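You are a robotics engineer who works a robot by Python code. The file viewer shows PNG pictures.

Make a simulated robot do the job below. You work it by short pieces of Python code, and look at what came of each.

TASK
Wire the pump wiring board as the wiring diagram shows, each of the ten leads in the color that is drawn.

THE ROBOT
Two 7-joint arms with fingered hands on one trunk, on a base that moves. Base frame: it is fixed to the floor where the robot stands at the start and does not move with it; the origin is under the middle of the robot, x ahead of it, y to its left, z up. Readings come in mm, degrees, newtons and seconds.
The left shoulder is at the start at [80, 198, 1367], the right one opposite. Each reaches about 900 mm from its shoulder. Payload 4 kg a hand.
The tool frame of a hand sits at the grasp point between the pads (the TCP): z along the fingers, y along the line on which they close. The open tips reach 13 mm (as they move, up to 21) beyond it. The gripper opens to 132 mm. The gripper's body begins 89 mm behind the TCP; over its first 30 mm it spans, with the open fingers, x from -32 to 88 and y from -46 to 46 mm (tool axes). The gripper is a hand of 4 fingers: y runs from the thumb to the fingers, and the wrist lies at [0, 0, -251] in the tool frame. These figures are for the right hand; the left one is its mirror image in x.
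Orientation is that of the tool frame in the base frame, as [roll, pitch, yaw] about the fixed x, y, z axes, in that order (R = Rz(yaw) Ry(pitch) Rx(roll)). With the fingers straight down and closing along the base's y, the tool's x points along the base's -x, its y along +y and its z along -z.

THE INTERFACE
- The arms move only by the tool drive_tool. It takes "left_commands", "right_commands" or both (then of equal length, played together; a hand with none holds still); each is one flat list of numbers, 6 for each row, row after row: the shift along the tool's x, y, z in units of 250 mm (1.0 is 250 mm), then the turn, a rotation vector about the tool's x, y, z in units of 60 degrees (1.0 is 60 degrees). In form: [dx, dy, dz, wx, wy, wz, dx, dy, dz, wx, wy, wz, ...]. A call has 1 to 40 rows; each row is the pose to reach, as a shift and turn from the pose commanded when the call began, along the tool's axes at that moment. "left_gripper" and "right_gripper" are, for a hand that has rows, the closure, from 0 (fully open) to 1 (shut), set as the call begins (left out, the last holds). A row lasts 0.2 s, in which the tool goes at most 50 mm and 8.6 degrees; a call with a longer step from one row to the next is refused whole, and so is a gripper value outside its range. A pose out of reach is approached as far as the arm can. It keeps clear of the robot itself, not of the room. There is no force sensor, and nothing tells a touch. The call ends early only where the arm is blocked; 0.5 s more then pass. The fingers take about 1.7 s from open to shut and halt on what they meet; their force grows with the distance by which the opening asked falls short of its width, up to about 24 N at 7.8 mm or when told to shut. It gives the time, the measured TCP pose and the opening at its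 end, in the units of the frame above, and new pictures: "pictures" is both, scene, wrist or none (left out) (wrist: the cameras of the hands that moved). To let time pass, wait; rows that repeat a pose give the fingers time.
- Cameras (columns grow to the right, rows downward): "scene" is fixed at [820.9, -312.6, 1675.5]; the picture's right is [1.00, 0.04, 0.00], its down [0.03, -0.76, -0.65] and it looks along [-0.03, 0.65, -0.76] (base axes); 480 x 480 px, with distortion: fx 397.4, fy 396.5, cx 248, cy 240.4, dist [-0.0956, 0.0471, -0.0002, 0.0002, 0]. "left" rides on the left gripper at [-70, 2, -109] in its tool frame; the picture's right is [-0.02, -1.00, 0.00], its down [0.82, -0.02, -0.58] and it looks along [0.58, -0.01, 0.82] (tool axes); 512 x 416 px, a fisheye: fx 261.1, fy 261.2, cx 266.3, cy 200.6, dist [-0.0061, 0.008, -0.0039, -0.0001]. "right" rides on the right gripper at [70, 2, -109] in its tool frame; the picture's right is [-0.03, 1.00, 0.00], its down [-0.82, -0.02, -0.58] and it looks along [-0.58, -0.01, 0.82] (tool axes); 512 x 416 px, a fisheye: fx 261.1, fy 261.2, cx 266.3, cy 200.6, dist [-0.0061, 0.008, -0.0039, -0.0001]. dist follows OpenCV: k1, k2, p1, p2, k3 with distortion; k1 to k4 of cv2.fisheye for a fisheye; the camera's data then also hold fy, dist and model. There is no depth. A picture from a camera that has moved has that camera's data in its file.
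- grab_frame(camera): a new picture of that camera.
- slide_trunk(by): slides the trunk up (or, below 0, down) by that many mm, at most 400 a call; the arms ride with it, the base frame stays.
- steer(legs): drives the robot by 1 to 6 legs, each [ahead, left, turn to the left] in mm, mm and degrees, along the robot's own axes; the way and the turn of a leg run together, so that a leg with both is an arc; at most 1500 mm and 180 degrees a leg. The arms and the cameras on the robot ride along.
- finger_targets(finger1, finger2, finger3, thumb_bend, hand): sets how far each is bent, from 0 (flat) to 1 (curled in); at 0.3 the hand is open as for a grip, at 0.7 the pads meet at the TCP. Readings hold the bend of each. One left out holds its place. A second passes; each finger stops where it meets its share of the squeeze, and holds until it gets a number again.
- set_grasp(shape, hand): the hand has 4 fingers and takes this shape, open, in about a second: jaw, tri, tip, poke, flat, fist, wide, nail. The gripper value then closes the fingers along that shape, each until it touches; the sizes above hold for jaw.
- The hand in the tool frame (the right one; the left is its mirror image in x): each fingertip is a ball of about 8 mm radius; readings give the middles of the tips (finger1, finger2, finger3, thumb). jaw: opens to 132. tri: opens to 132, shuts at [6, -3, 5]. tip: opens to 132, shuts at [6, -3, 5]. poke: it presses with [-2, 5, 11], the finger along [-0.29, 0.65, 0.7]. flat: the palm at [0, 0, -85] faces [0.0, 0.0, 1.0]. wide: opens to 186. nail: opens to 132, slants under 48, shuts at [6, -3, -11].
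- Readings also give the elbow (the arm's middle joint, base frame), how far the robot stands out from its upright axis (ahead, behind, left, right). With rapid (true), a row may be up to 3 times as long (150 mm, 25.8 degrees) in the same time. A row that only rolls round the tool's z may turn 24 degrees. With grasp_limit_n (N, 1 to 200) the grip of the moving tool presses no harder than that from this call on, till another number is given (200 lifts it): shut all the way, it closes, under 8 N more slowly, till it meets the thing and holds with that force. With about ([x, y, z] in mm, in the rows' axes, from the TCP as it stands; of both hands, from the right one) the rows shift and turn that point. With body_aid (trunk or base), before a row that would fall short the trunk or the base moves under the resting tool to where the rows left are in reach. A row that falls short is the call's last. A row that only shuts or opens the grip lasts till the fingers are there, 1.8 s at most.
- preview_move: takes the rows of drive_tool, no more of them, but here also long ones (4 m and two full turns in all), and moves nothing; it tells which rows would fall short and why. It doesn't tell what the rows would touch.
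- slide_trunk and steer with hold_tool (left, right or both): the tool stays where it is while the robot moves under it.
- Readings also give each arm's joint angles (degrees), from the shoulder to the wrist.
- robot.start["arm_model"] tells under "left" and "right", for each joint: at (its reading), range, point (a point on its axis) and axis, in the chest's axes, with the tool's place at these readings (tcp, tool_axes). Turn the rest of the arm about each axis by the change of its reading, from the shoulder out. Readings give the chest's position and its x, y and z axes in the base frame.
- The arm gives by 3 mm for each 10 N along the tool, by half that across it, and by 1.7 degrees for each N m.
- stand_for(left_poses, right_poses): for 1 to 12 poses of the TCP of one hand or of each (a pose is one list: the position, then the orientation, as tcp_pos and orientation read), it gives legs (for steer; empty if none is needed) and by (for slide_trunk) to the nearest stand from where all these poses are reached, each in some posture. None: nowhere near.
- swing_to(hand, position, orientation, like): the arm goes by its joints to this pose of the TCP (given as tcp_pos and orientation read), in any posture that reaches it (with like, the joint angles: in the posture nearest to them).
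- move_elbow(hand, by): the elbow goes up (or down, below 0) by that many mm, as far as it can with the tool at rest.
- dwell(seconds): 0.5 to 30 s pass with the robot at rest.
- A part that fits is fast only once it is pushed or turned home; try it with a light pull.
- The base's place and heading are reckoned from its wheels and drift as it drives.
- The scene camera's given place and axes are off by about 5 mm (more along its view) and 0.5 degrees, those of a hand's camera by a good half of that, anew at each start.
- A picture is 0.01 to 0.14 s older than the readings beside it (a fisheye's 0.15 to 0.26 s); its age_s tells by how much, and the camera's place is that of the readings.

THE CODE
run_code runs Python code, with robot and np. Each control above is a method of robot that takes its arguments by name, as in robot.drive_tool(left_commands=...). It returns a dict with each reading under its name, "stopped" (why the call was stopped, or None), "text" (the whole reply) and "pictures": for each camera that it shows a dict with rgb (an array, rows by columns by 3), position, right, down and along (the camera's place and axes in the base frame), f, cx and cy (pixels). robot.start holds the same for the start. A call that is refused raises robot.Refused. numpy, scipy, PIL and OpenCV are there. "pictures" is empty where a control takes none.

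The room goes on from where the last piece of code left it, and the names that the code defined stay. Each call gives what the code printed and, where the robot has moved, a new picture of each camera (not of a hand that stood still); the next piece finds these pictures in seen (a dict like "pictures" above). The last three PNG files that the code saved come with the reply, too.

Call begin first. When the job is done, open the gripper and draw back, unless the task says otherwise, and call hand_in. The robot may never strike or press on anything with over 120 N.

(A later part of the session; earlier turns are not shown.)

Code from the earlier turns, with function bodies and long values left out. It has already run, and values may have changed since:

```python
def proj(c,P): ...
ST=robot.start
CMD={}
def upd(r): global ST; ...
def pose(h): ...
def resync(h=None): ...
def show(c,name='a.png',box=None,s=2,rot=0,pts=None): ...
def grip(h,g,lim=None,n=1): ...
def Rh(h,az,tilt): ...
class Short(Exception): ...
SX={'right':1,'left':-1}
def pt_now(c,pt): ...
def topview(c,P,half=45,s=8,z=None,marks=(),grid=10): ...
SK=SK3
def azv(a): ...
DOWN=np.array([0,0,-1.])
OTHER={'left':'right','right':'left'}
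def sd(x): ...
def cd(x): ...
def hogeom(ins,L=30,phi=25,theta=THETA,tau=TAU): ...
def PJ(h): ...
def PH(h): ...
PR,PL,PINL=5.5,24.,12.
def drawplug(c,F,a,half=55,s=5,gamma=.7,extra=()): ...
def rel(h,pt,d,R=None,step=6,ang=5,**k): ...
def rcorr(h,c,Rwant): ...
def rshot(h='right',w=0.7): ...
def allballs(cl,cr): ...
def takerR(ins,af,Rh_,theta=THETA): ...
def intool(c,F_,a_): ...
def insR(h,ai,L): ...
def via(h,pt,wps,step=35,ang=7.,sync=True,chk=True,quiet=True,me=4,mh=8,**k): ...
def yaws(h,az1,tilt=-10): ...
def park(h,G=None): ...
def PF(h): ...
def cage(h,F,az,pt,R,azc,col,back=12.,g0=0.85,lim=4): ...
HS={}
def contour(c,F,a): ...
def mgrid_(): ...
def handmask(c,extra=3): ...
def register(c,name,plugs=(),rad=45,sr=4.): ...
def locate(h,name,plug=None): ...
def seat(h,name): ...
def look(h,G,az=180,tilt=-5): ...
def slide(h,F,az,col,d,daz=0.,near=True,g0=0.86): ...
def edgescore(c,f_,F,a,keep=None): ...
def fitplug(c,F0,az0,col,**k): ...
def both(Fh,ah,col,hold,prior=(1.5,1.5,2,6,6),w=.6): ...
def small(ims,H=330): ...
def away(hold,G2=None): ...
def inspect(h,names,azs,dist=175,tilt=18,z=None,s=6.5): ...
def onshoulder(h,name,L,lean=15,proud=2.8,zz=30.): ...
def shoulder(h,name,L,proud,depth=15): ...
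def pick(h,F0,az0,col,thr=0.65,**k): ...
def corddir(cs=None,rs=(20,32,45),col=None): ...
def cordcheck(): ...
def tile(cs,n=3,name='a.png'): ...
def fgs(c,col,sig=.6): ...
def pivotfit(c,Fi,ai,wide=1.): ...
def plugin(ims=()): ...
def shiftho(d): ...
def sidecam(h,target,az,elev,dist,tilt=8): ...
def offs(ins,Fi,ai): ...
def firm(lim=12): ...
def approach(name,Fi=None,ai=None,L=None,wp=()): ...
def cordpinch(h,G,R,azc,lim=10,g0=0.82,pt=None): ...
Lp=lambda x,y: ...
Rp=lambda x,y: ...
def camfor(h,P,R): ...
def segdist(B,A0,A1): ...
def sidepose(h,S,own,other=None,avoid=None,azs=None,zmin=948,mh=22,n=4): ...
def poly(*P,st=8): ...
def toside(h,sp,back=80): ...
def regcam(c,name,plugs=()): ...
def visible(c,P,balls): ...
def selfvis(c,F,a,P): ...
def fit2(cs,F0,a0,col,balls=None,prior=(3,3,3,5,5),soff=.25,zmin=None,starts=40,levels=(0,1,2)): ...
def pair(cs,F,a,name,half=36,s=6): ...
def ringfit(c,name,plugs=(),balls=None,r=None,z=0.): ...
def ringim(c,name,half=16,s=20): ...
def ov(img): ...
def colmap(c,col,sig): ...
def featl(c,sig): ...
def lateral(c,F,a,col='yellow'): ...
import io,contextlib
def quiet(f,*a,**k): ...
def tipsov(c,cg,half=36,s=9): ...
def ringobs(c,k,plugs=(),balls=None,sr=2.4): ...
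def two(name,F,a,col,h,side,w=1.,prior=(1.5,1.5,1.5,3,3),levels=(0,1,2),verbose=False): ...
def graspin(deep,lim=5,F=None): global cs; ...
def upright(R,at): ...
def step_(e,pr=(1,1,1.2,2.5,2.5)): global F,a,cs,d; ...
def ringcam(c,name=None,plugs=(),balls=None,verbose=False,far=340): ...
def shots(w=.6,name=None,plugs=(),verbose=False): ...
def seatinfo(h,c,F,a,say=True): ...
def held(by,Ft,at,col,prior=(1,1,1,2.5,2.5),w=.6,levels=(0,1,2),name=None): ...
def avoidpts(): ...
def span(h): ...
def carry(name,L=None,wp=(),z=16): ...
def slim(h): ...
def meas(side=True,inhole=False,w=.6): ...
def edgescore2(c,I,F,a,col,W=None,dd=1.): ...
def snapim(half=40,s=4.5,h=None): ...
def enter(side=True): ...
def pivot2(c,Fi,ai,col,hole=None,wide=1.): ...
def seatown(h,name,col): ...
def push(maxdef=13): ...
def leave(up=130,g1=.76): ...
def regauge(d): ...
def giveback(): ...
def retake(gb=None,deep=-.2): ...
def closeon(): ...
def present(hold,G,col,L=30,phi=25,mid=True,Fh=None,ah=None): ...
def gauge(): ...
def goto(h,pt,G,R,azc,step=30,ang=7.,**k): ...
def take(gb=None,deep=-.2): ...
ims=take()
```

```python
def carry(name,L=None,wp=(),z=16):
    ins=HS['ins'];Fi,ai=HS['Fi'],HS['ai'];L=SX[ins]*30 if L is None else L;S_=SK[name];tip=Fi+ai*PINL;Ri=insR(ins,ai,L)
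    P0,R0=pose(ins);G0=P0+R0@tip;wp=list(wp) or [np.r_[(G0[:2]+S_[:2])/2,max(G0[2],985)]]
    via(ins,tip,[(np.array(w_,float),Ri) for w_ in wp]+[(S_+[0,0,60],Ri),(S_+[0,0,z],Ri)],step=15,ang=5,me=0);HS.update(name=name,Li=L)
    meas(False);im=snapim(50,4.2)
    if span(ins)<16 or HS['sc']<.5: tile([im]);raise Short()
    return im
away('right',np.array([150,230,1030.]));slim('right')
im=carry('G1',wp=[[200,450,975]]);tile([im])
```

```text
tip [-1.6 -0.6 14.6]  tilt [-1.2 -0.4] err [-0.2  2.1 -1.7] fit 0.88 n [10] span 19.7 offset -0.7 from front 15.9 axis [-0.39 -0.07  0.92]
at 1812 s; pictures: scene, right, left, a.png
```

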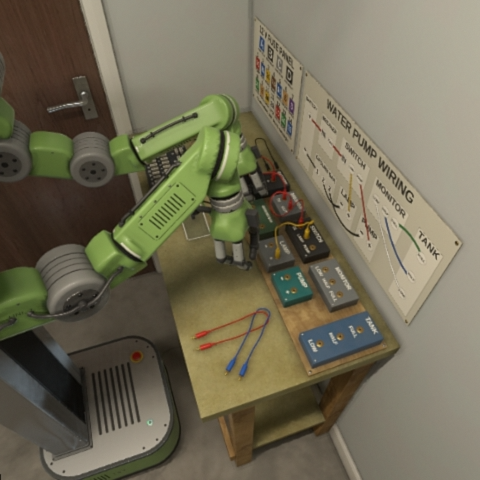

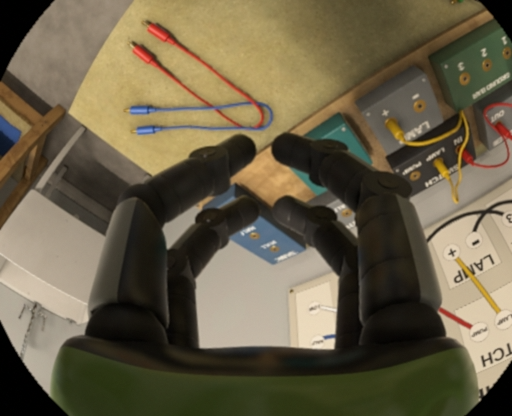

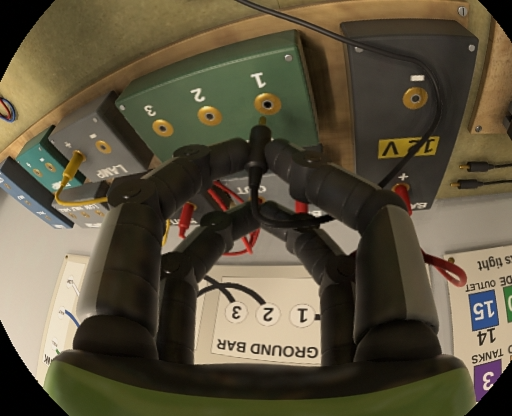

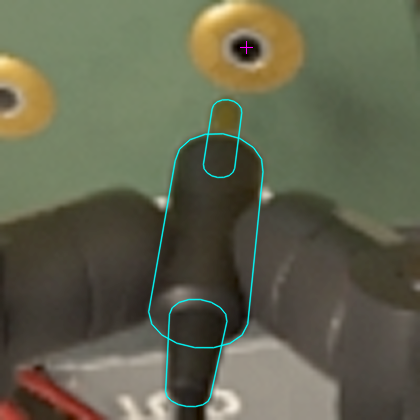

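```python
def plugin():
    b=io.StringIO()
    try:
        with contextlib.redirect_stdout(b):
            ims=enter(False);tile(ims,3)
            if HS['good']: ims+=push();tile(ims,4)
    finally:
        import re
        print('\n'.join(re.sub(r'\s+',' ',re.sub(r' axis.*| n \[\d+\]|span|offset|from front|fit','',l)) for l in b.getvalue().split('\n')))
    if not HS['good'] or HS['proud']>1.2: raise Short()
plugin()
```

```text
tip [-1.6 -0.5 14.8] tilt [-1.4 -0.6] err [-0.3 2. -1.6] 0.88 19.7 -0.7 15.9
 tip [ 1.1 -0.6 5.1] tilt [-0.2 -0.2] err [-0.2 -0.2 -0.6] 0.81 19.7 -0.7 15.9
 tip [-0.1 -0.5 2.1] tilt [-0.2 -0.3] err [ 0.2 -0.1 -1. ] 0.79 19.7 -0.7 15.9
 tip [0.1 0.1 0.7] tilt [-0. -0.3] err [ 0.1 -0.6 -0.6] 0.78 19.7 -0.7 16.0
 tip [-0.2 -0.4 -0.3] tilt [-0. -0.3] err [-1. -2.4 -0.3] 0.79 19.7 -0.7 16.0
 tip [ 1. 0.1 -1.1] tilt [ 0.2 -0.6] err [ 0. 0.1 -0.2] 0.77 19.7 -0.7 16.1
 tip [ 0.5 -0.3 -1.6] tilt [ 0.8 -0.5] err [ 0.1 0.1 -1. ] 0.79 19.7 -0.7 16.1
 tip [ 0.7 -0.2 -3. ] tilt [ 1.6 -0.8] err [ 0.6 0.2 -0.8] 0.80 19.7 -0.8 16.0
 tip [ 0.2 -0. -3.6] tilt [1.2 0.4] err [-0.7 -0.4 1.7] 0.77 19.7 -0.7 15.7
 tip [ 0.1 -0. -4.1] tilt [-0.5 1. ] err [ 0.2 -0.5 2.1] 0.78 19.7 -0.5 15.4
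 tip [ 0.1 0.1 -5.8] tilt [-0.4 0.6] err [-0.3 -0.7 1.7] 0.79 19.7 -0.5 15.3
 tip [-0. 0. -6.4] tilt [-2.2 0.3] err [ 1.5 -0.5 3.4] 0.78 19.7 -0.4 15.0
 tip [-0.1 -0. -6.8] tilt [-1. -0.5] err [0.6 0.1 4.3] 0.81 19.7 -0.5 15.1
 tip [ 0.1 0. -7.7] tilt [0.5 0.6] err [ 0.1 -1.3 5.6] 0.84 19.7 -0.6 14.7
 tip [ 0.3 0. -8.3] tilt [1.4 0.5] err [-0.3 -0.8 6.6] 0.83 19.7 -0.7 14.6
 tip [ 0.2 0.1 -12.3] tilt [0.6 0.5] err [-0.8 -0.1 4. ] 0.86 19.7 -0.5 14.9
 tip [ -0.1 0. -12.5] tilt [-1. 0.3] err [ 2.3 -0.6 6.5] 0.84 19.7 -0.3 14.9
G1 proud -0.0 tilt [ 0.1 -0.3] [0.95] 9
at 1838 s; pictures: scene, left, a.png
```

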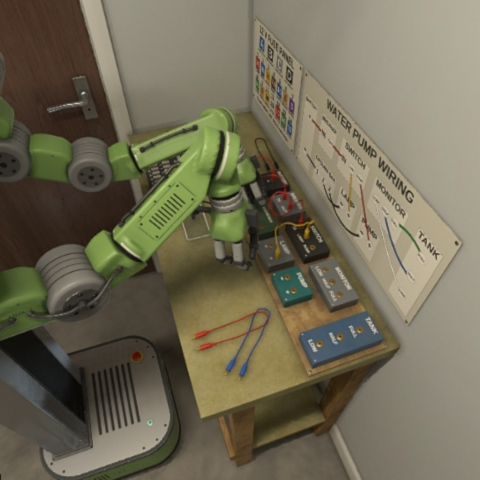

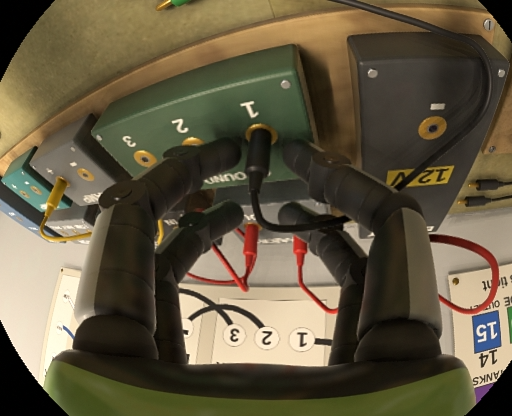

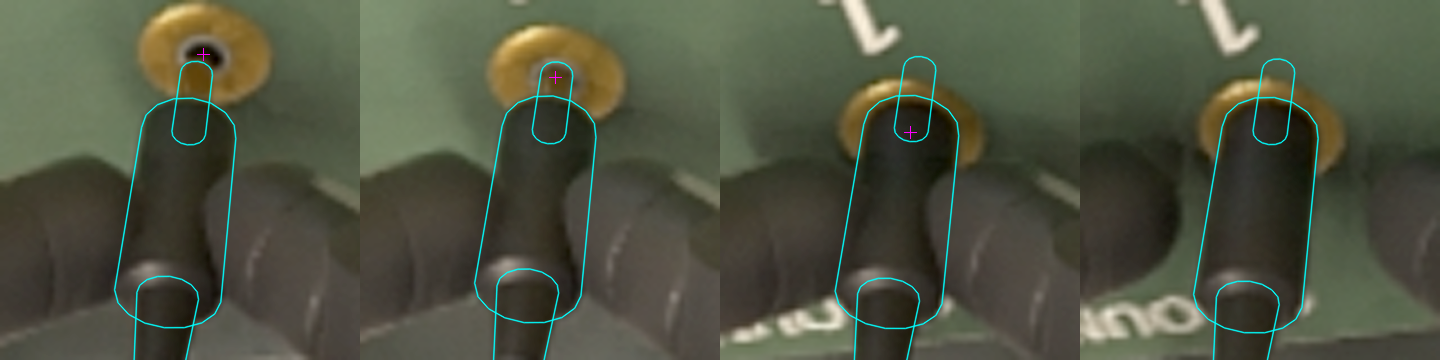

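```python
leave();park('left');c=ringcam(look('right',[150,380,1000],120));tile([topview(c,[180,440],120,4.5)])
```

```text
at 1849 s; pictures: scene, right, left, a.png
```

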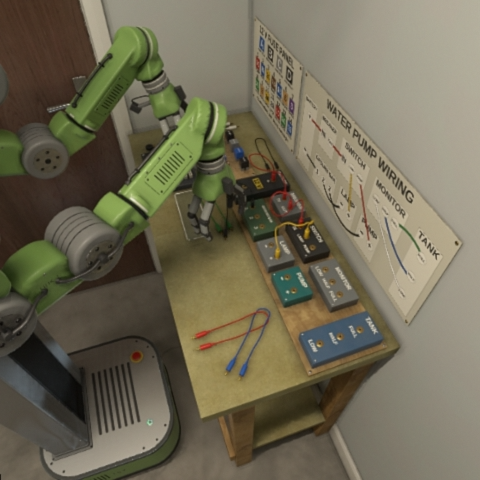

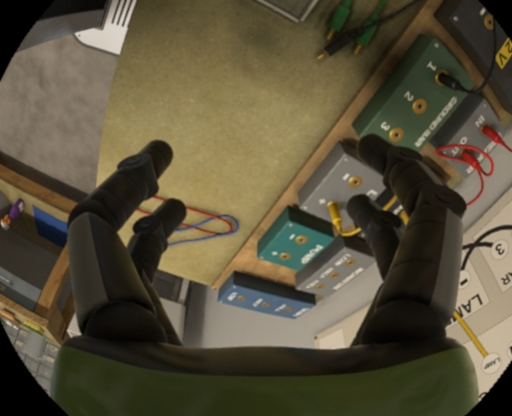

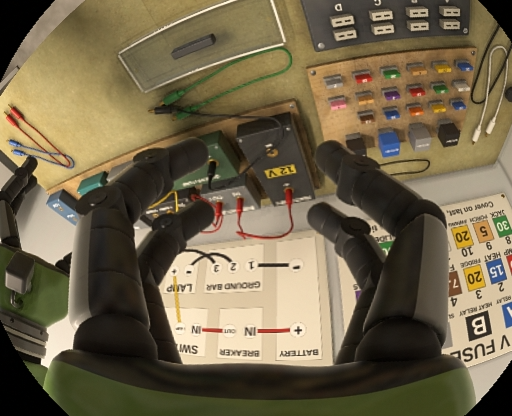

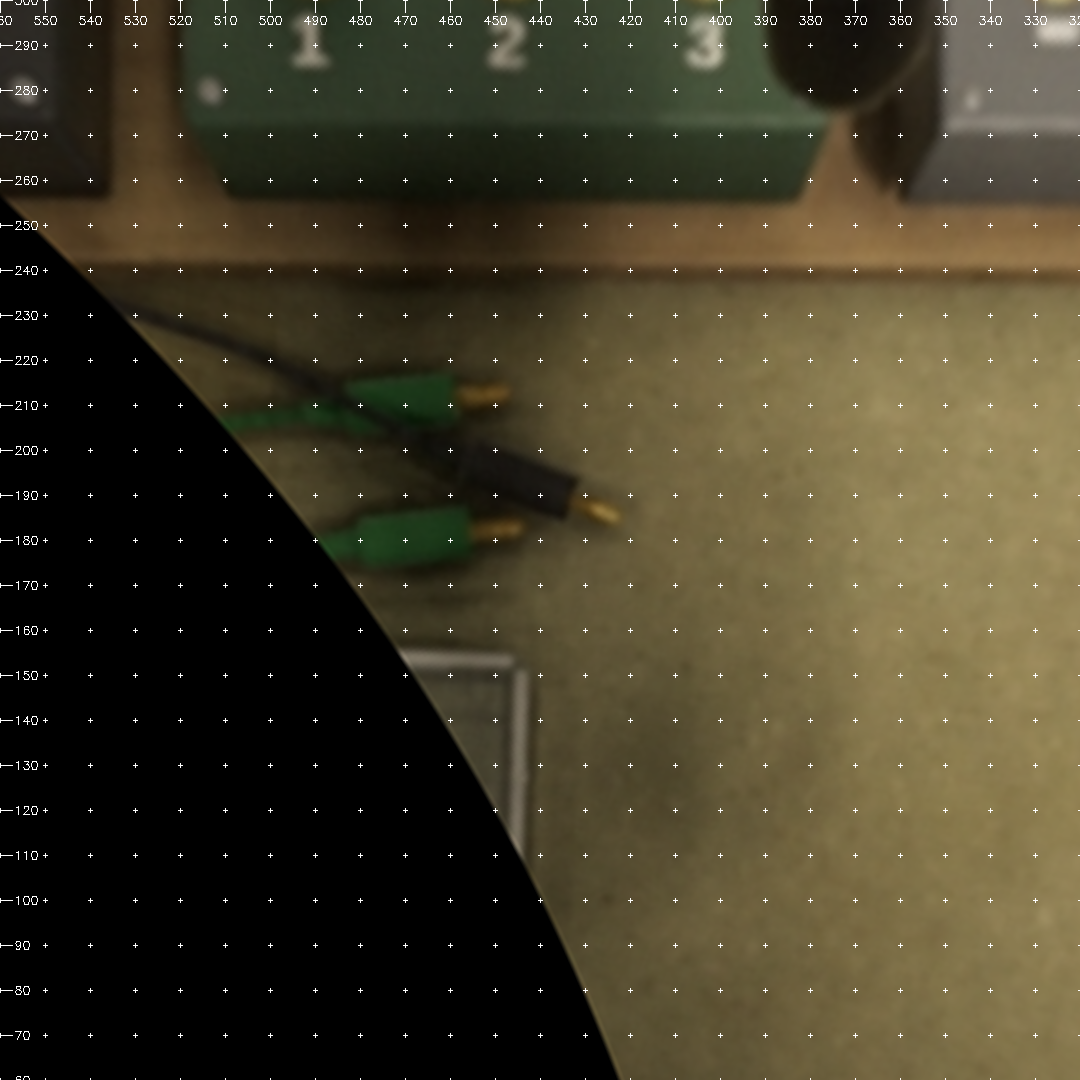

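```python
def slide(h,F,az,col,d,daz=0.,near=True,g0=0.86,back=12.):
    "cage the plug with the jaw and slide it by d; near: camera-side pair (camera over the cord), else the far pair"
    pt=PJ(h) if near else PF(h);tilt=-15 if near else 15
    c=cage(h,F,az,pt,Rh(h,az+180,tilt),az+180,col,g0=g0,back=back);P0,R0=CMD[h];G0=P0+R0@pt
    d=np.atleast_2d(d);wps=[(G0+[q[0],q[1],.5],Rh(h,az+180+daz*(i+1)/len(d),tilt)) for i,q in enumerate(d)]
    via(h,pt,wps,step=7,ang=5,sync=False,me=-4);grip(h,0.85,lim=200);rel(h,pt,[0,0,45],step=10)
    return np.r_[(F-azv(az)*back)[:2]+d[-1]+azv(az+daz)[:2]*back,F[2]],az+daz
F,az,sc=fitplug(c,np.array([190,433.]),-113,'black');print(F,az,sc)
F1,az1=slide('right',F,az,'black',[[-12,-28],[-35,-70]],10,back=7,g0=.87)
c=ringcam(look('right',[150,390,975],85));tile([topview(c,[170,390],90,5)])
```

```text
[189.43 433.49 857.35] -109.9691369793913 0.7754756537202622
cage [0.2  1.68 0.79] [[18.6, 10.0, 5.6], [-18.3, 5.4, 3.7], [-17.1, -7.9, 4.1], [18.6, -10.2, 5.0]]
at 1871 s; pictures: scene, right, a.png
```

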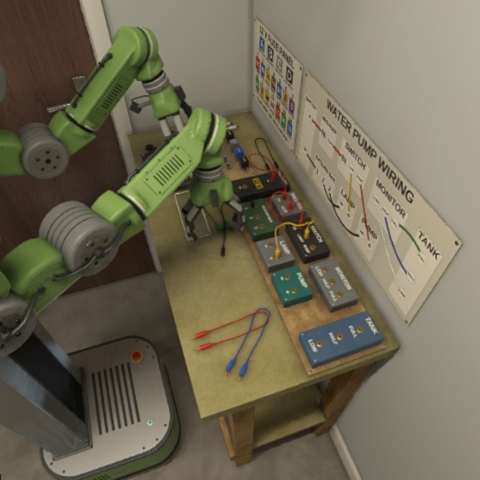

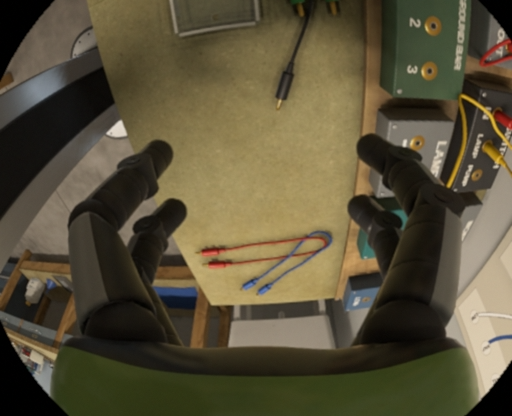

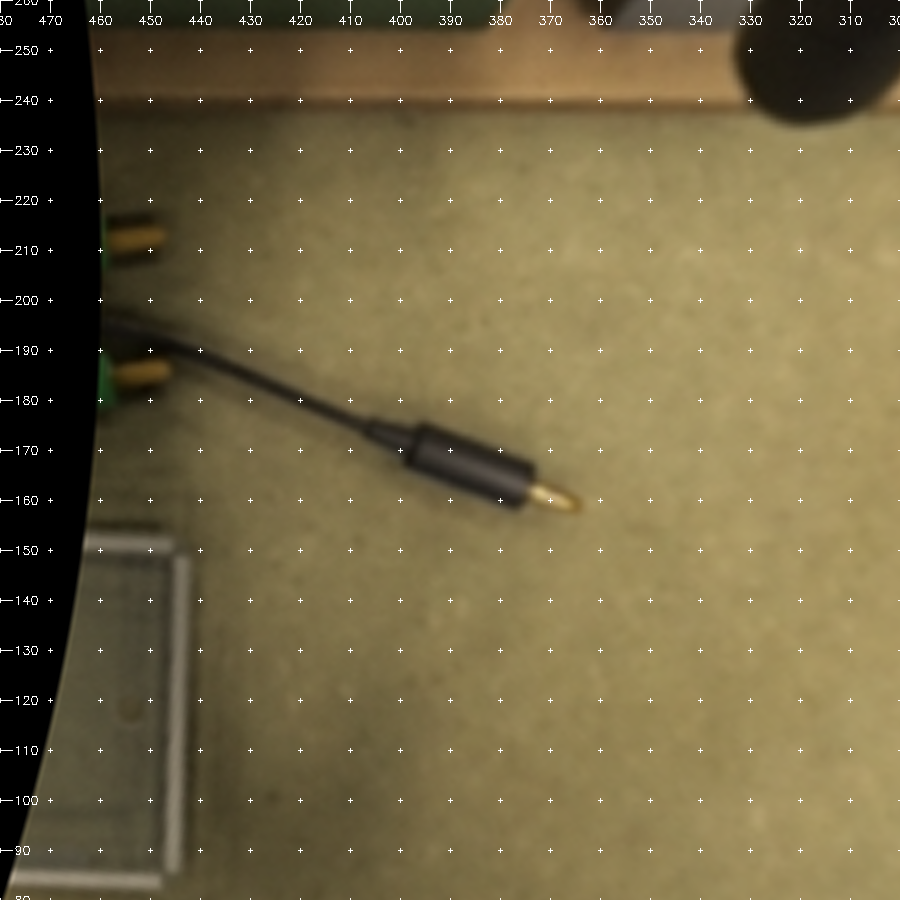

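```python
ims=pick('right',[162.5,375],-110,'black',back=7.5)
ims+=present('right',[172,420,973],'black');tile(small(ims),4);cordcheck()
```

```text
plug [163.09 375.4  857.35] -111.3 0.76
above [ 0.52 -2.49 -0.37] down [ 0.14 -0.74 -1.58]
span 22.1 -> 22.1
held [0.85 1.02] [10.62 -0.7  -7.06] [-1.    0.01 -0.01] from front 7.3 span 21.6 [4, 10]
cord [ 0.94  0.31 -0.13] in taker [ 0.73 -0.68 -0.05] q 0.78 room 14.2
at 1892 s; pictures: scene, right, left, a.png
```

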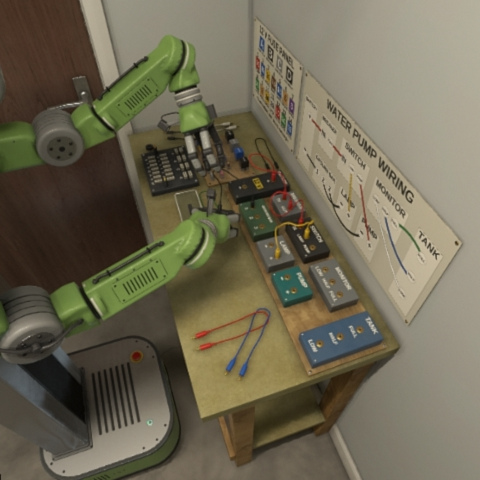

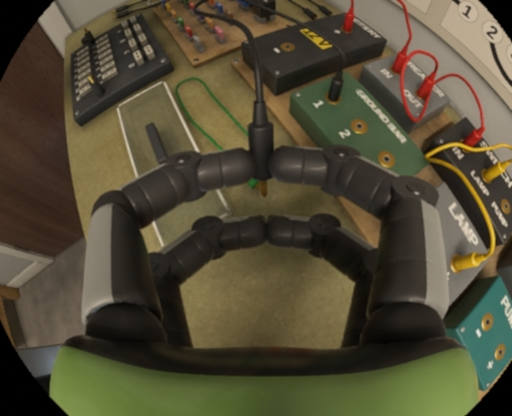

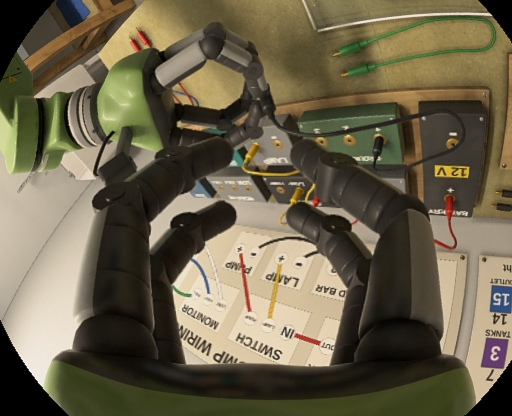

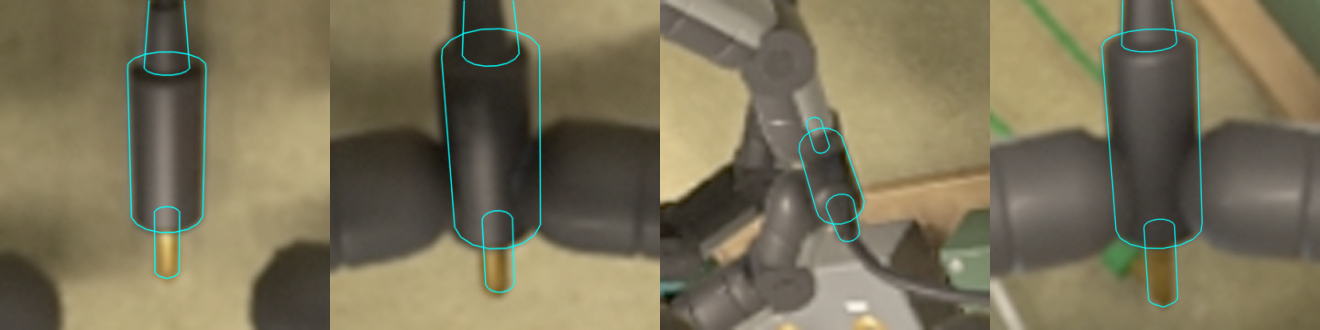

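```python
def offok(lim=1.6):
    ins=HS['ins'];Ft,at=HS['Fi'],HS['ai'];ex=np.cross([0,1.,0],at)*SX[ins];ex/=np.linalg.norm(ex);return abs((Ft-PJ(ins))@ex+.3)<lim
ims=take();tile(ims,3)
if offok():
    away('right',np.array([150,230,1030.]));slim('right')
    ims.append(carry('B-',wp=[[200,500,985],[260,560,975]]));tile(small(ims),4)
```

```text
near [0.79 1.  ] [10.5 -0.7 -6.7] [5, 10]
  off -0.6 side 0.3 along -0.6 [0.61 1.09] [4, 7]
  off 0.7 side -0.2 along -0.5 [0.56 1.1 ] [4, 6]
  off 0.8 side -0.6 along 1.0 [0.53 1.11] [4, 6]
  off 0.3 side -0.4 along 0.2 [0.57 1.08] [4, 7]
span 20.2 offset -0.1 from front 17.6 axis [-0.4  -0.01  0.91]
[1.14 0.73] [3, 8]
 tip [ 2.1  0.7 16.2]  tilt [ 0.3 -0.3] err [2.8 0.6 1.6] fit 0.72 n [7] span 20.2 offset -0.1 from front 17.6 axis [-0.4  -0.01  0.92]
at 1925 s; pictures: scene, right, left, a.png
```

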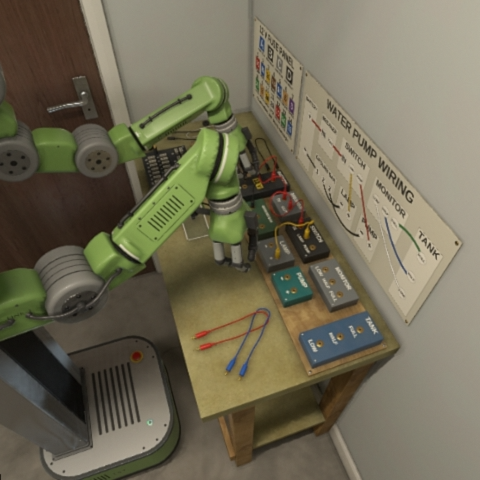

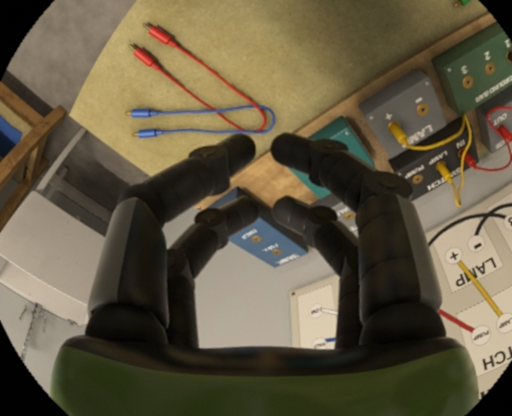

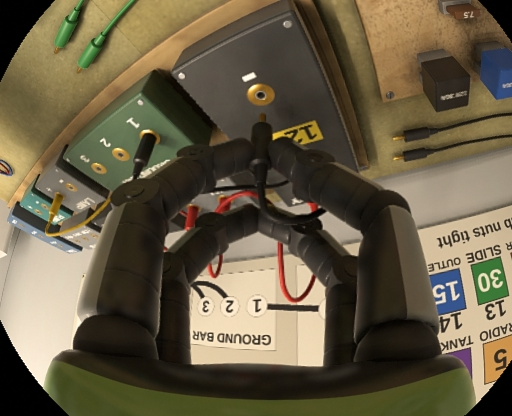

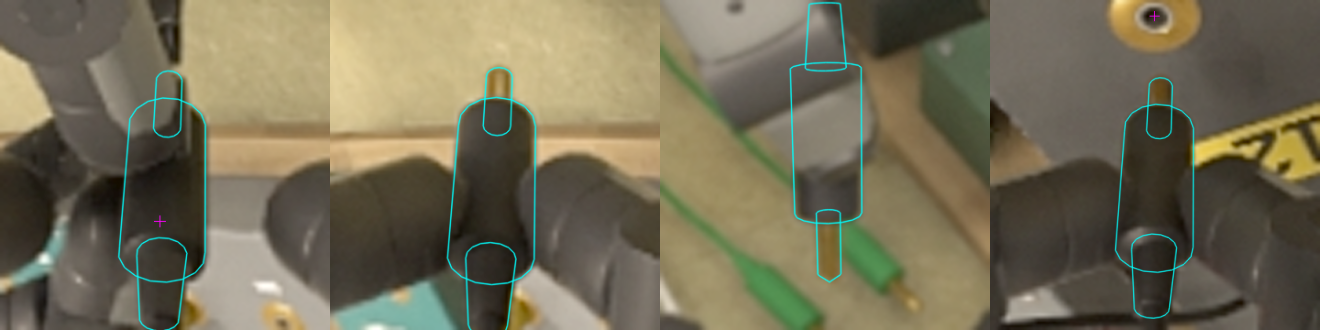

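```python
plugin()
```

```text
tip [ 2.1 0.6 16.3] tilt [ 0.4 -0.4] err [2.7 0.5 1.7] 0.72 20.2 -0.2 17.7
 tip [-2.7 -0.4 5.6] tilt [-0.5 -0. ] err [-0.7 1.6 0.8] 0.83 20.2 -0.1 17.7
 tip [-0.6 0.3 2.2] tilt [-0.7 -0.1] err [-0.9 2.4 1.4] 0.86 20.2 -0.2 17.7
 tip [-0.5 0.2 0. ] tilt [-0.8 0.1] err [-1.4 2.2 1.1] 0.83 20.2 -0.2 17.7
 tip [-0. 0.4 -1. ] tilt [-1.1 0.2] err [-1. 2.7 1.7] 0.84 20.2 -0.2 17.7
 tip [ 0.3 -0.1 -1.9] tilt [-0.5 -0.2] err [-1.8 1.5 1.5] 0.82 20.2 -0.2 17.6
 tip [ 0.4 -0.2 -3.2] tilt [ 0.1 -0.5] err [-1.5 1.9 1. ] 0.85 20.2 -0.3 17.6
 tip [ 0.1 -0.1 -3.5] tilt [-1. 0.3] err [0.4 2.4 2.7] 0.85 20.2 -0.2 17.4
 tip [ 0. -0. -5.8] tilt [-0.6 0.1] err [-0.6 2.2 1.9] 0.81 20.2 -0.2 17.1
 tip [-0. -0. -5.9] tilt [ 0.5 -0. ] err [-0.5 2.4 4.6] 0.81 20.2 -0.3 17.2
 tip [ 0.1 0.1 -7.1] tilt [-1.1 0.3] err [-1. 1.2 6.1] 0.81 20.2 -0.2 16.9
 tip [-0.1 0. -7.7] tilt [-2.4 0.4] err [-0.5 1.4 5.2] 0.80 20.2 -0.0 16.7
 tip [-0.1 0.1 -8.1] tilt [-2.8 -0. ] err [0.9 2.2 7.2] 0.81 19.4 0.1 16.5
 tip [ -0.2 0.3 -11.8] tilt [-1. 0.7] err [-0.8 1.6 5.3] 0.79 20.1 -0.1 16.6
 tip [ -0.2 0.3 -12.6] tilt [-1.1 0.6] err [-0.7 0.9 5.9] 0.76 20.1 -0.2 16.5
B- proud -0.4 tilt [-0.1 0.1] [0.92] 5
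at 1949 s; pictures: scene, left, a.png
```

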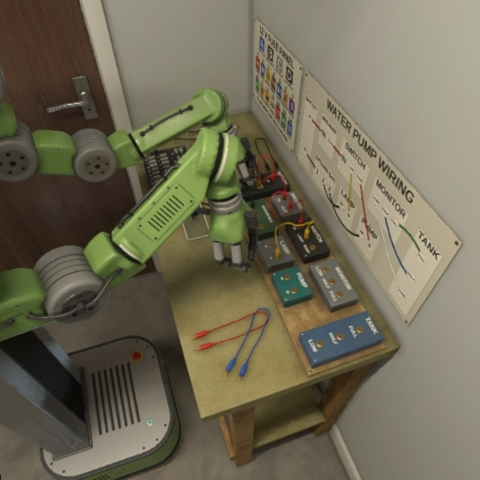

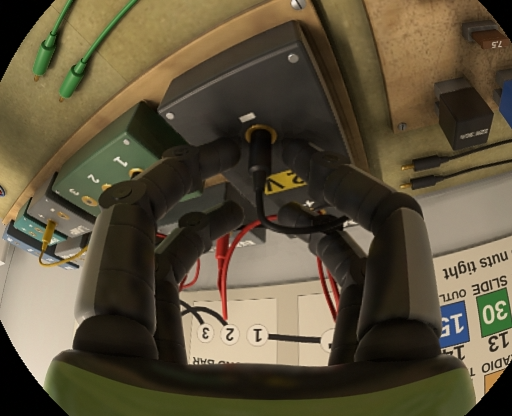

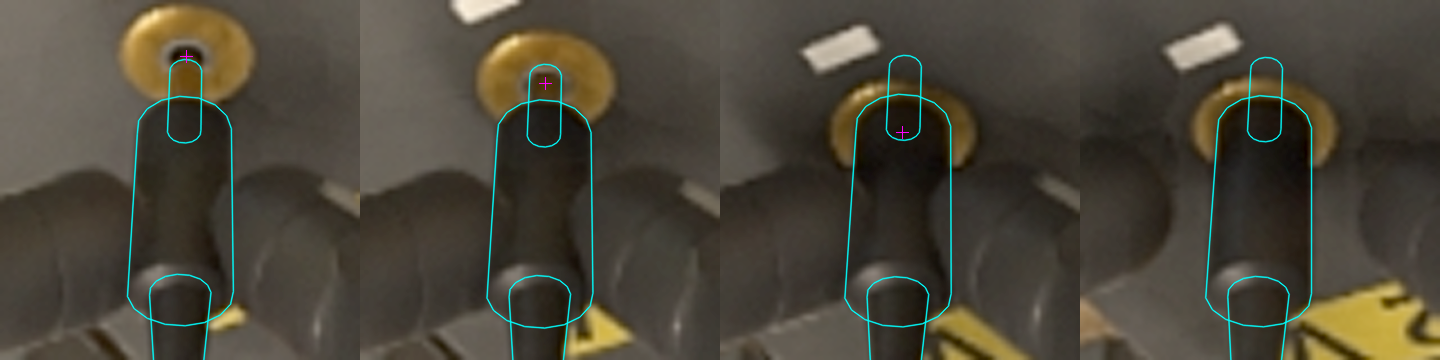

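```python
z=CMD['left'][1][:,2];grip('left',.7,lim=200);ims=[rshot('left',.5)];rel('left',PJ('left'),-z*35,step=8);ims.append(rshot('left',.5));grip('left',.55);rel('left',PJ('left'),-z*35,step=8);ims.append(rshot('left',.5));tile(ims,3)
```

```text
at 1955 s; pictures: scene, left, a.png
```

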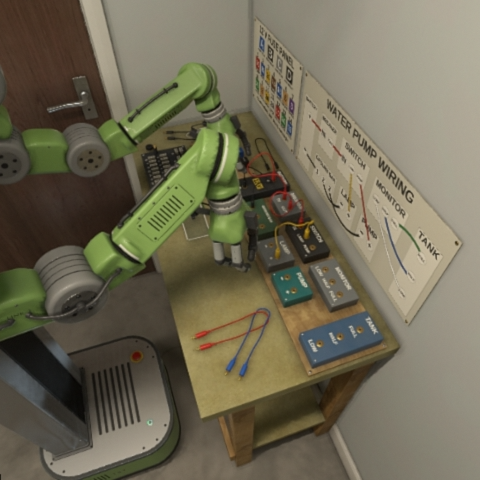

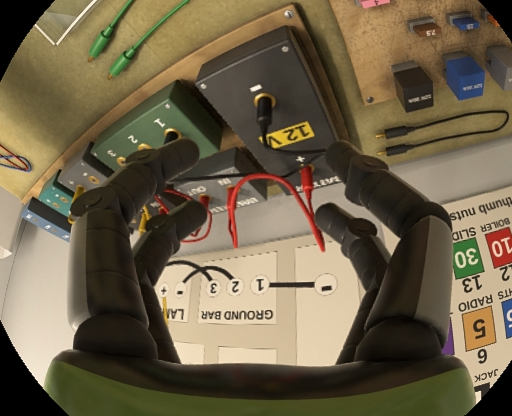

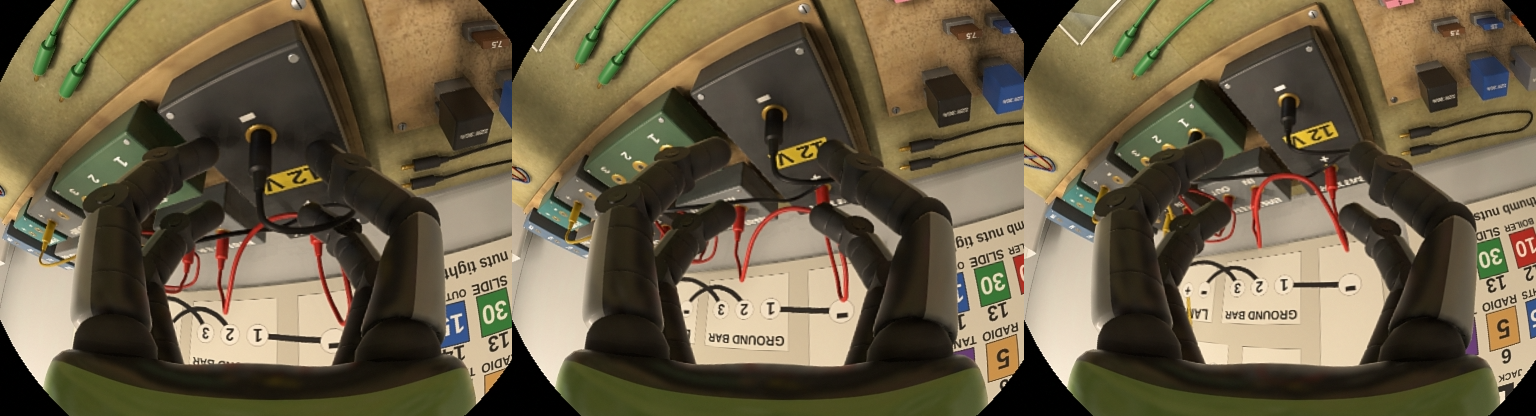

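```python
c,p=seatown('left','B+','red');im=drawplug(c,SK['B+'],DOWN,half=36,s=6)
rel('left',PJ('left'),-z*60,step=12);park('right')
c=ringcam(look('left',[175,470,975],110));F,az,sc=fitplug(c,np.array([185,457.]),-84,'green');print(F,az,sc)
tile([im,topview(c,[185,470],60,4),drawplug(c,F,azv(az),half=45,s=5)],3)
```

```text
B+ proud 1.1 tilt [ 0.4 -0.1] [1.02] 6
[184.12 458.13 857.35] -79.70686465445115 0.8980075861801595
at 1964 s; pictures: scene, right, left, a.png
```

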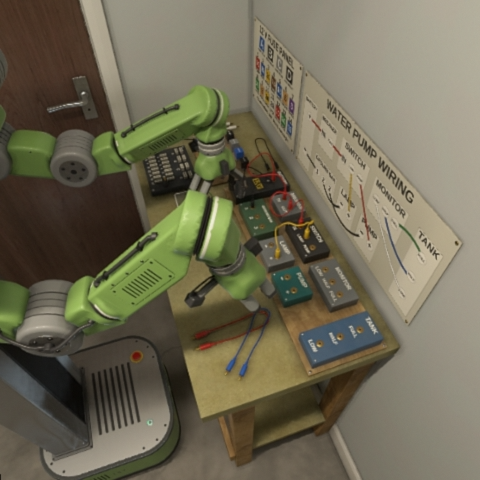

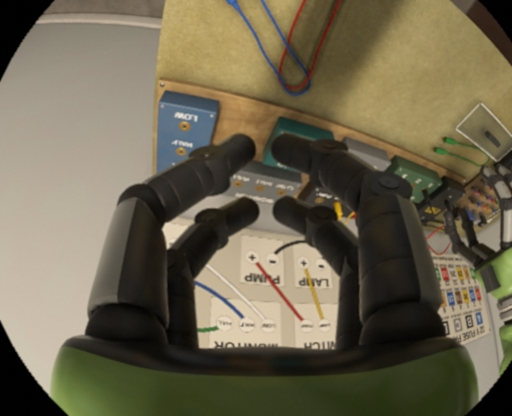

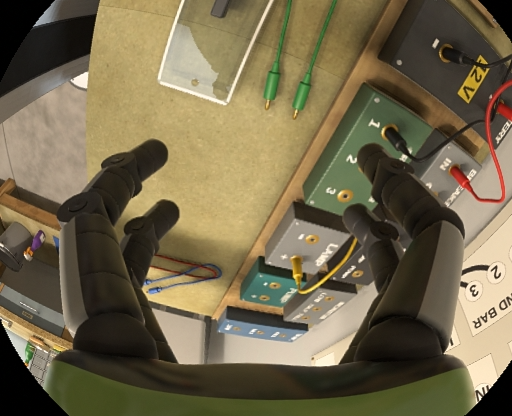

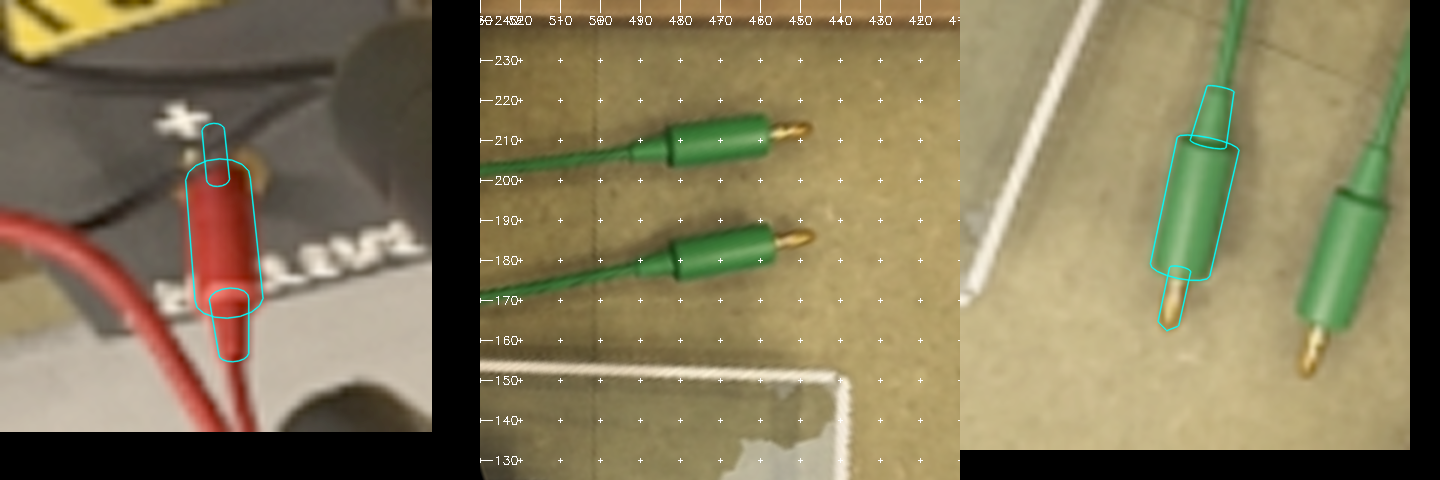

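```python
F1,az1=slide('left',F,az,'green',[[2,-35],[-25,-90]],-12,back=9,g0=.88)
c=ringcam(look('left',[150,390,975],100));tile([topview(c,[170,410],90,5)])
```

```text
cage [ 0.33 -0.47 -0.11] [[-17.4, 10.2, 4.6], [18.3, 6.2, 4.9], [18.4, -5.9, 4.6], [-17.8, -8.3, 5.2]]
at 1982 s; pictures: scene, left, a.png
```

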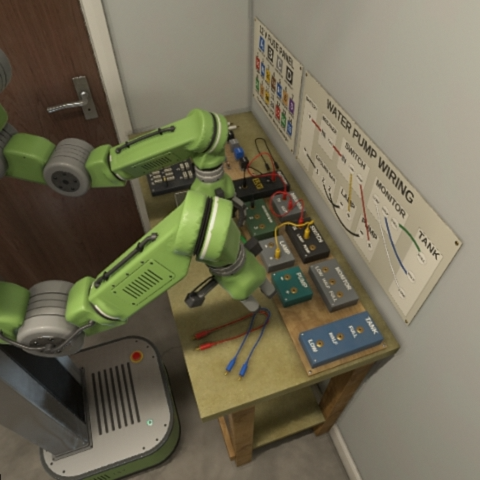

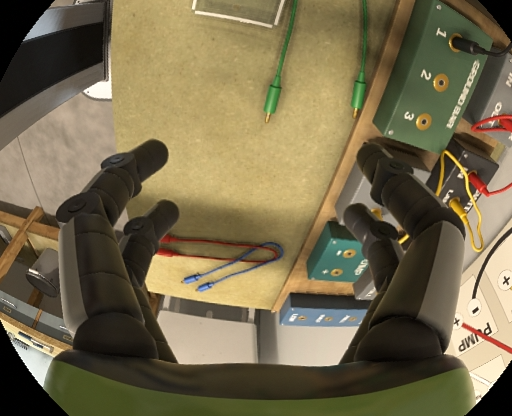

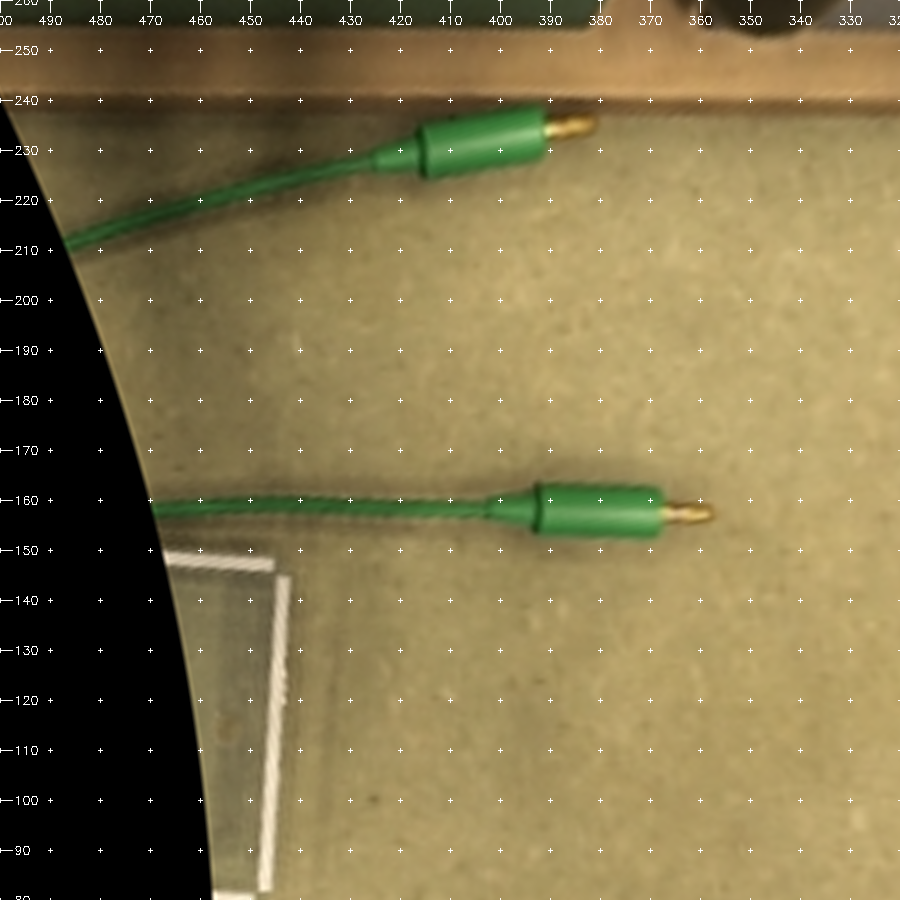

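```python
ims=pick('left',[157.8,368],-91,'green',back=7.);tile(ims,2)
via('left',PH('left'),[([165,350,960],None)],step=14)
ims+=present('left',[172,275,973],'green',mid=False);tile(small(ims),4);cordcheck()
```

```text
plug [156.24 368.8  857.35] -92.0 0.88
above [-1.38 -1.61  0.23] down [ 1.87  0.09 -0.67]
span 21.6 -> 21.6
held [0.94 0.92] [-11.83  -0.27  -7.6 ] [ 1.    0.   -0.02] from front 6.1 span 19.9 [11, 3]
cord [ 0.44 -0.87 -0.24] in taker [ 0.09 -0.92 -0.37] q 0.59 room 6.1
at 2011 s; pictures: scene, right, left, a.png
```

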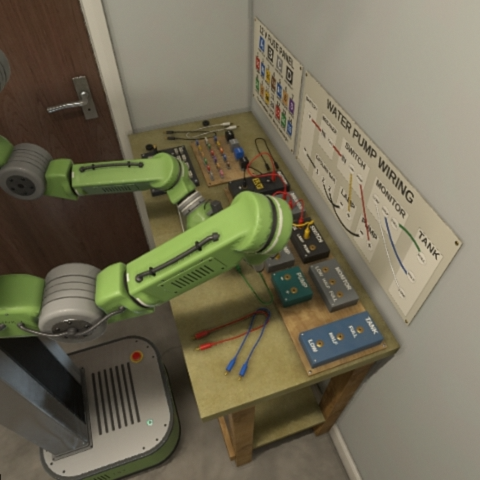

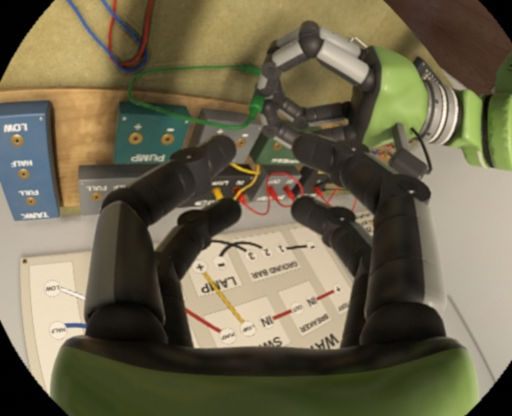

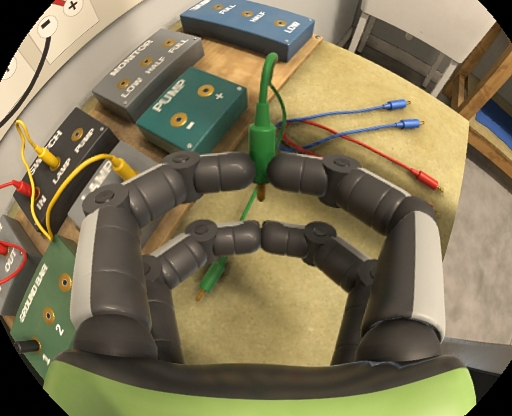

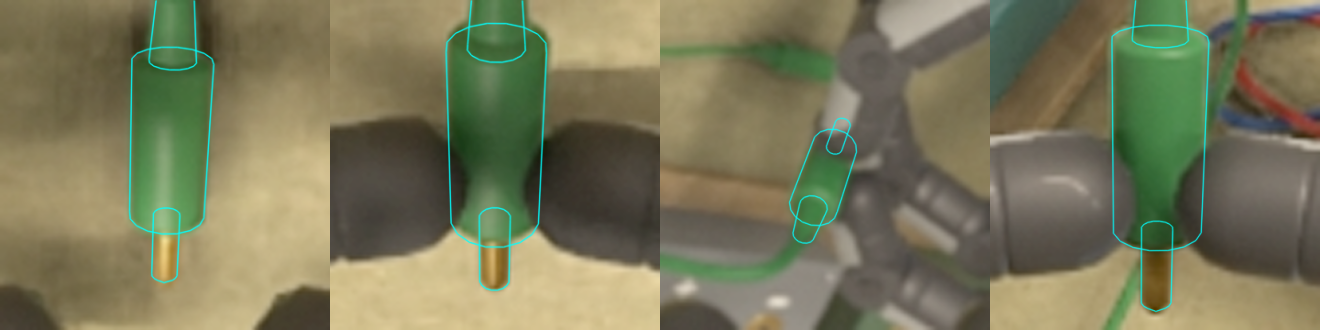

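```python
ims=take();tile(ims,3);print(offok())
```

```text
near [0.97 0.82] [-11.9  -0.3  -7.5] [10, 2]
  off -0.1 side -0.0 along -1.2 [0.89 0.78] [6, 4]
span 10.6 offset -0.1 from front 15.7 axis [0.37 0.01 0.93]
[0.33 0.33] [7, 2]
Traceback (most recent call last):
  File "code198", line 1, in <module>
    ims=take();tile(ims,3);print(offok())
  File "code186", line 18, in take
    return [im0]+closeon()
                 ~~~~~~~^^
  File "code178", line 9, in closeon
    if span(ins)<16: tile(ims);raise Short()
                               ^^^^^^^^^^^^^
Short
at 2025 s; pictures: scene, right, left, a.png
```

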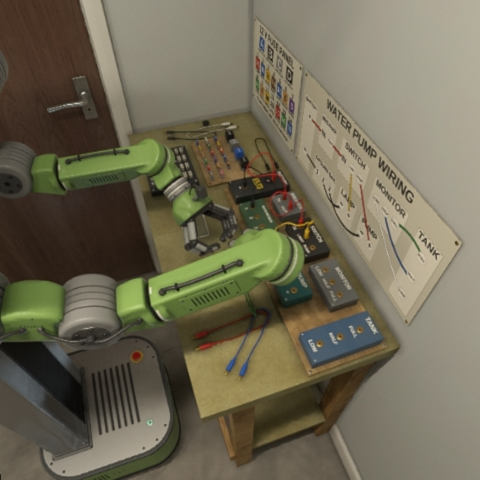

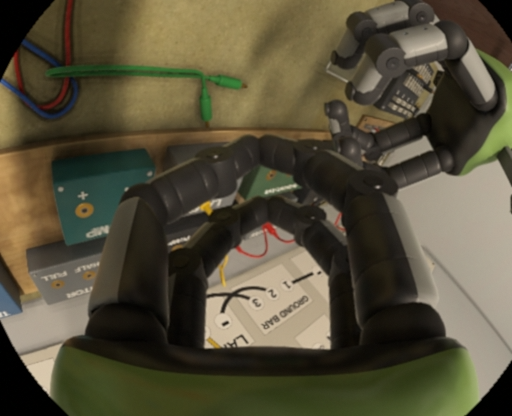

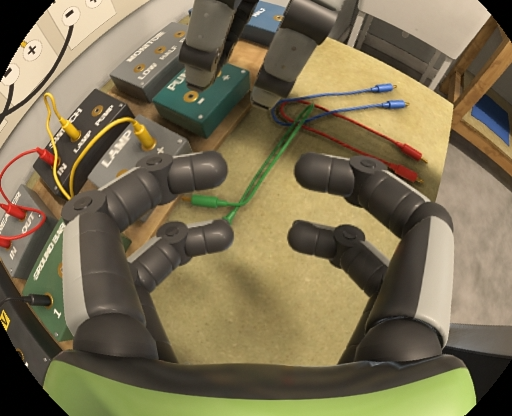

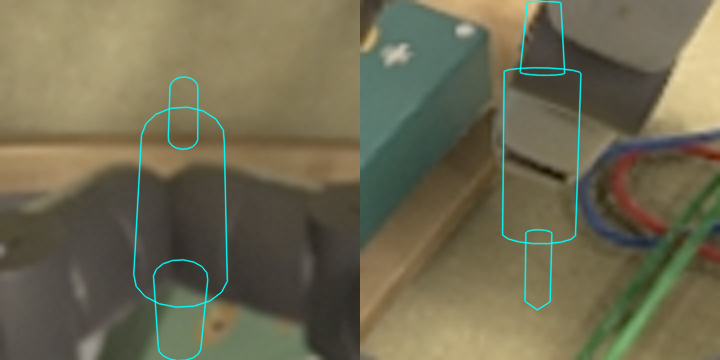

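```python
cl=rshot('left');cr=rshot('right');B=allballs(cl,cr)
for k in SK:
    v=SK[k]-cl['position'];uv=proj(cl,SK[k])
    if np.linalg.norm(v)<420 and 0<uv[0]<512 and 0<uv[1]<330:
        o=ringobs(cl,k,(),B,7.);print(k,int(np.linalg.norm(v)),uv.round(0),None if o is None else ((o[0]-uv).round(1),round(o[1],1),round(o[2],2)))
c_=ringcam(cl,verbose=True)
c_=ringcam(HS['cs']['left'],None,(),None,verbose=True)
show(HS['cs']['left'],'a.png',s=2,pts=[SK[k] for k in SK if (SK[k]-cl['position'])@cl['along']>0])
```

```text
BrIN 347 [  7. 241.] (array([0.6, 1.9]), np.float64(5.1), np.float64(0.69))
BrOUT 334 [ 22. 212.] (array([-1.9, -0.9]), np.float64(5.1), np.float64(0.69))
SwIN 322 [ 55. 160.] (array([0.4, 2.5]), np.float64(6.2), np.float64(0.69))
SwL 322 [ 75. 133.] (array([-0.2,  2.5]), np.float64(7.3), np.float64(0.69))
SwP 327 [ 97. 108.] (array([0.1, 2.4]), np.float64(7.1), np.float64(1.0))
MLOW 347 [139.  65.] (array([-0. ,  2.2]), np.float64(5.9), np.float64(1.0))
MHALF 363 [160.  47.] (array([-0.,  2.]), np.float64(6.1), np.float64(1.0))
MFULL 382 [179.  32.] (array([-0.1,  1.9]), np.float64(6.0), np.float64(1.0))
THALF 416 [249.   8.] None
TLOW 394 [278.  16.] (array([0.4, 1.7]), np.float64(7.9), np.float64(0.44))
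G1 282 [ 47. 298.] (array([1.3, 2.7]), np.float64(5.7), np.float64(0.69))
G2 267 [ 62. 267.] None
G3 257 [ 81. 234.] None
L- 252 [122. 174.] (array([-0. ,  2.9]), np.float64(6.0), np.float64(0.38))
L+ 258 [148. 140.] (array([0.3, 3.1]), np.float64(6.7), np.float64(0.69))
P- 279 [190.  94.] (array([0.2, 2.6]), np.float64(8.3), np.float64(1.0))
P+ 299 [213.  70.] None
left [ 1.64 -1.8   0.69 -0.29 -0.1   0.04] {'BrOUT': ([1.5, 3.3], 5.1), 'SwIN': ([-0.4, -0.1], 6.2), 'SwL': ([0.3, -0.1], 7.3), 'SwP': ([0.0, -0.0], 7.1), 'G1': ([-1.1, 0.1], 5.7), 'G2': ([0.1, -0.0], 4.2), 'L+': ([-0.0, -0.1], 6.7), 'P-': ([0.1, 0.2], 8.3), 'P+': ([-0.5, -0.3], 4.1)}
left [ 1.46 -0.71 -0.2  -0.04 -0.09 -0.07] {'BrOUT': ([-0.4, 1.0], 4.9), 'SwIN': ([0.2, -0.2], 6.1), 'SwL': ([0.1, -0.1], 6.8), 'SwP': ([-0.1, 0.0], 6.8), 'G2': ([-0.0, -0.1], 6.4), 'G3': ([0.1, -0.0], 6.4), 'L+': ([5.3, 2.1], 5.3)}
at 2027 s; pictures: scene, a.png
```

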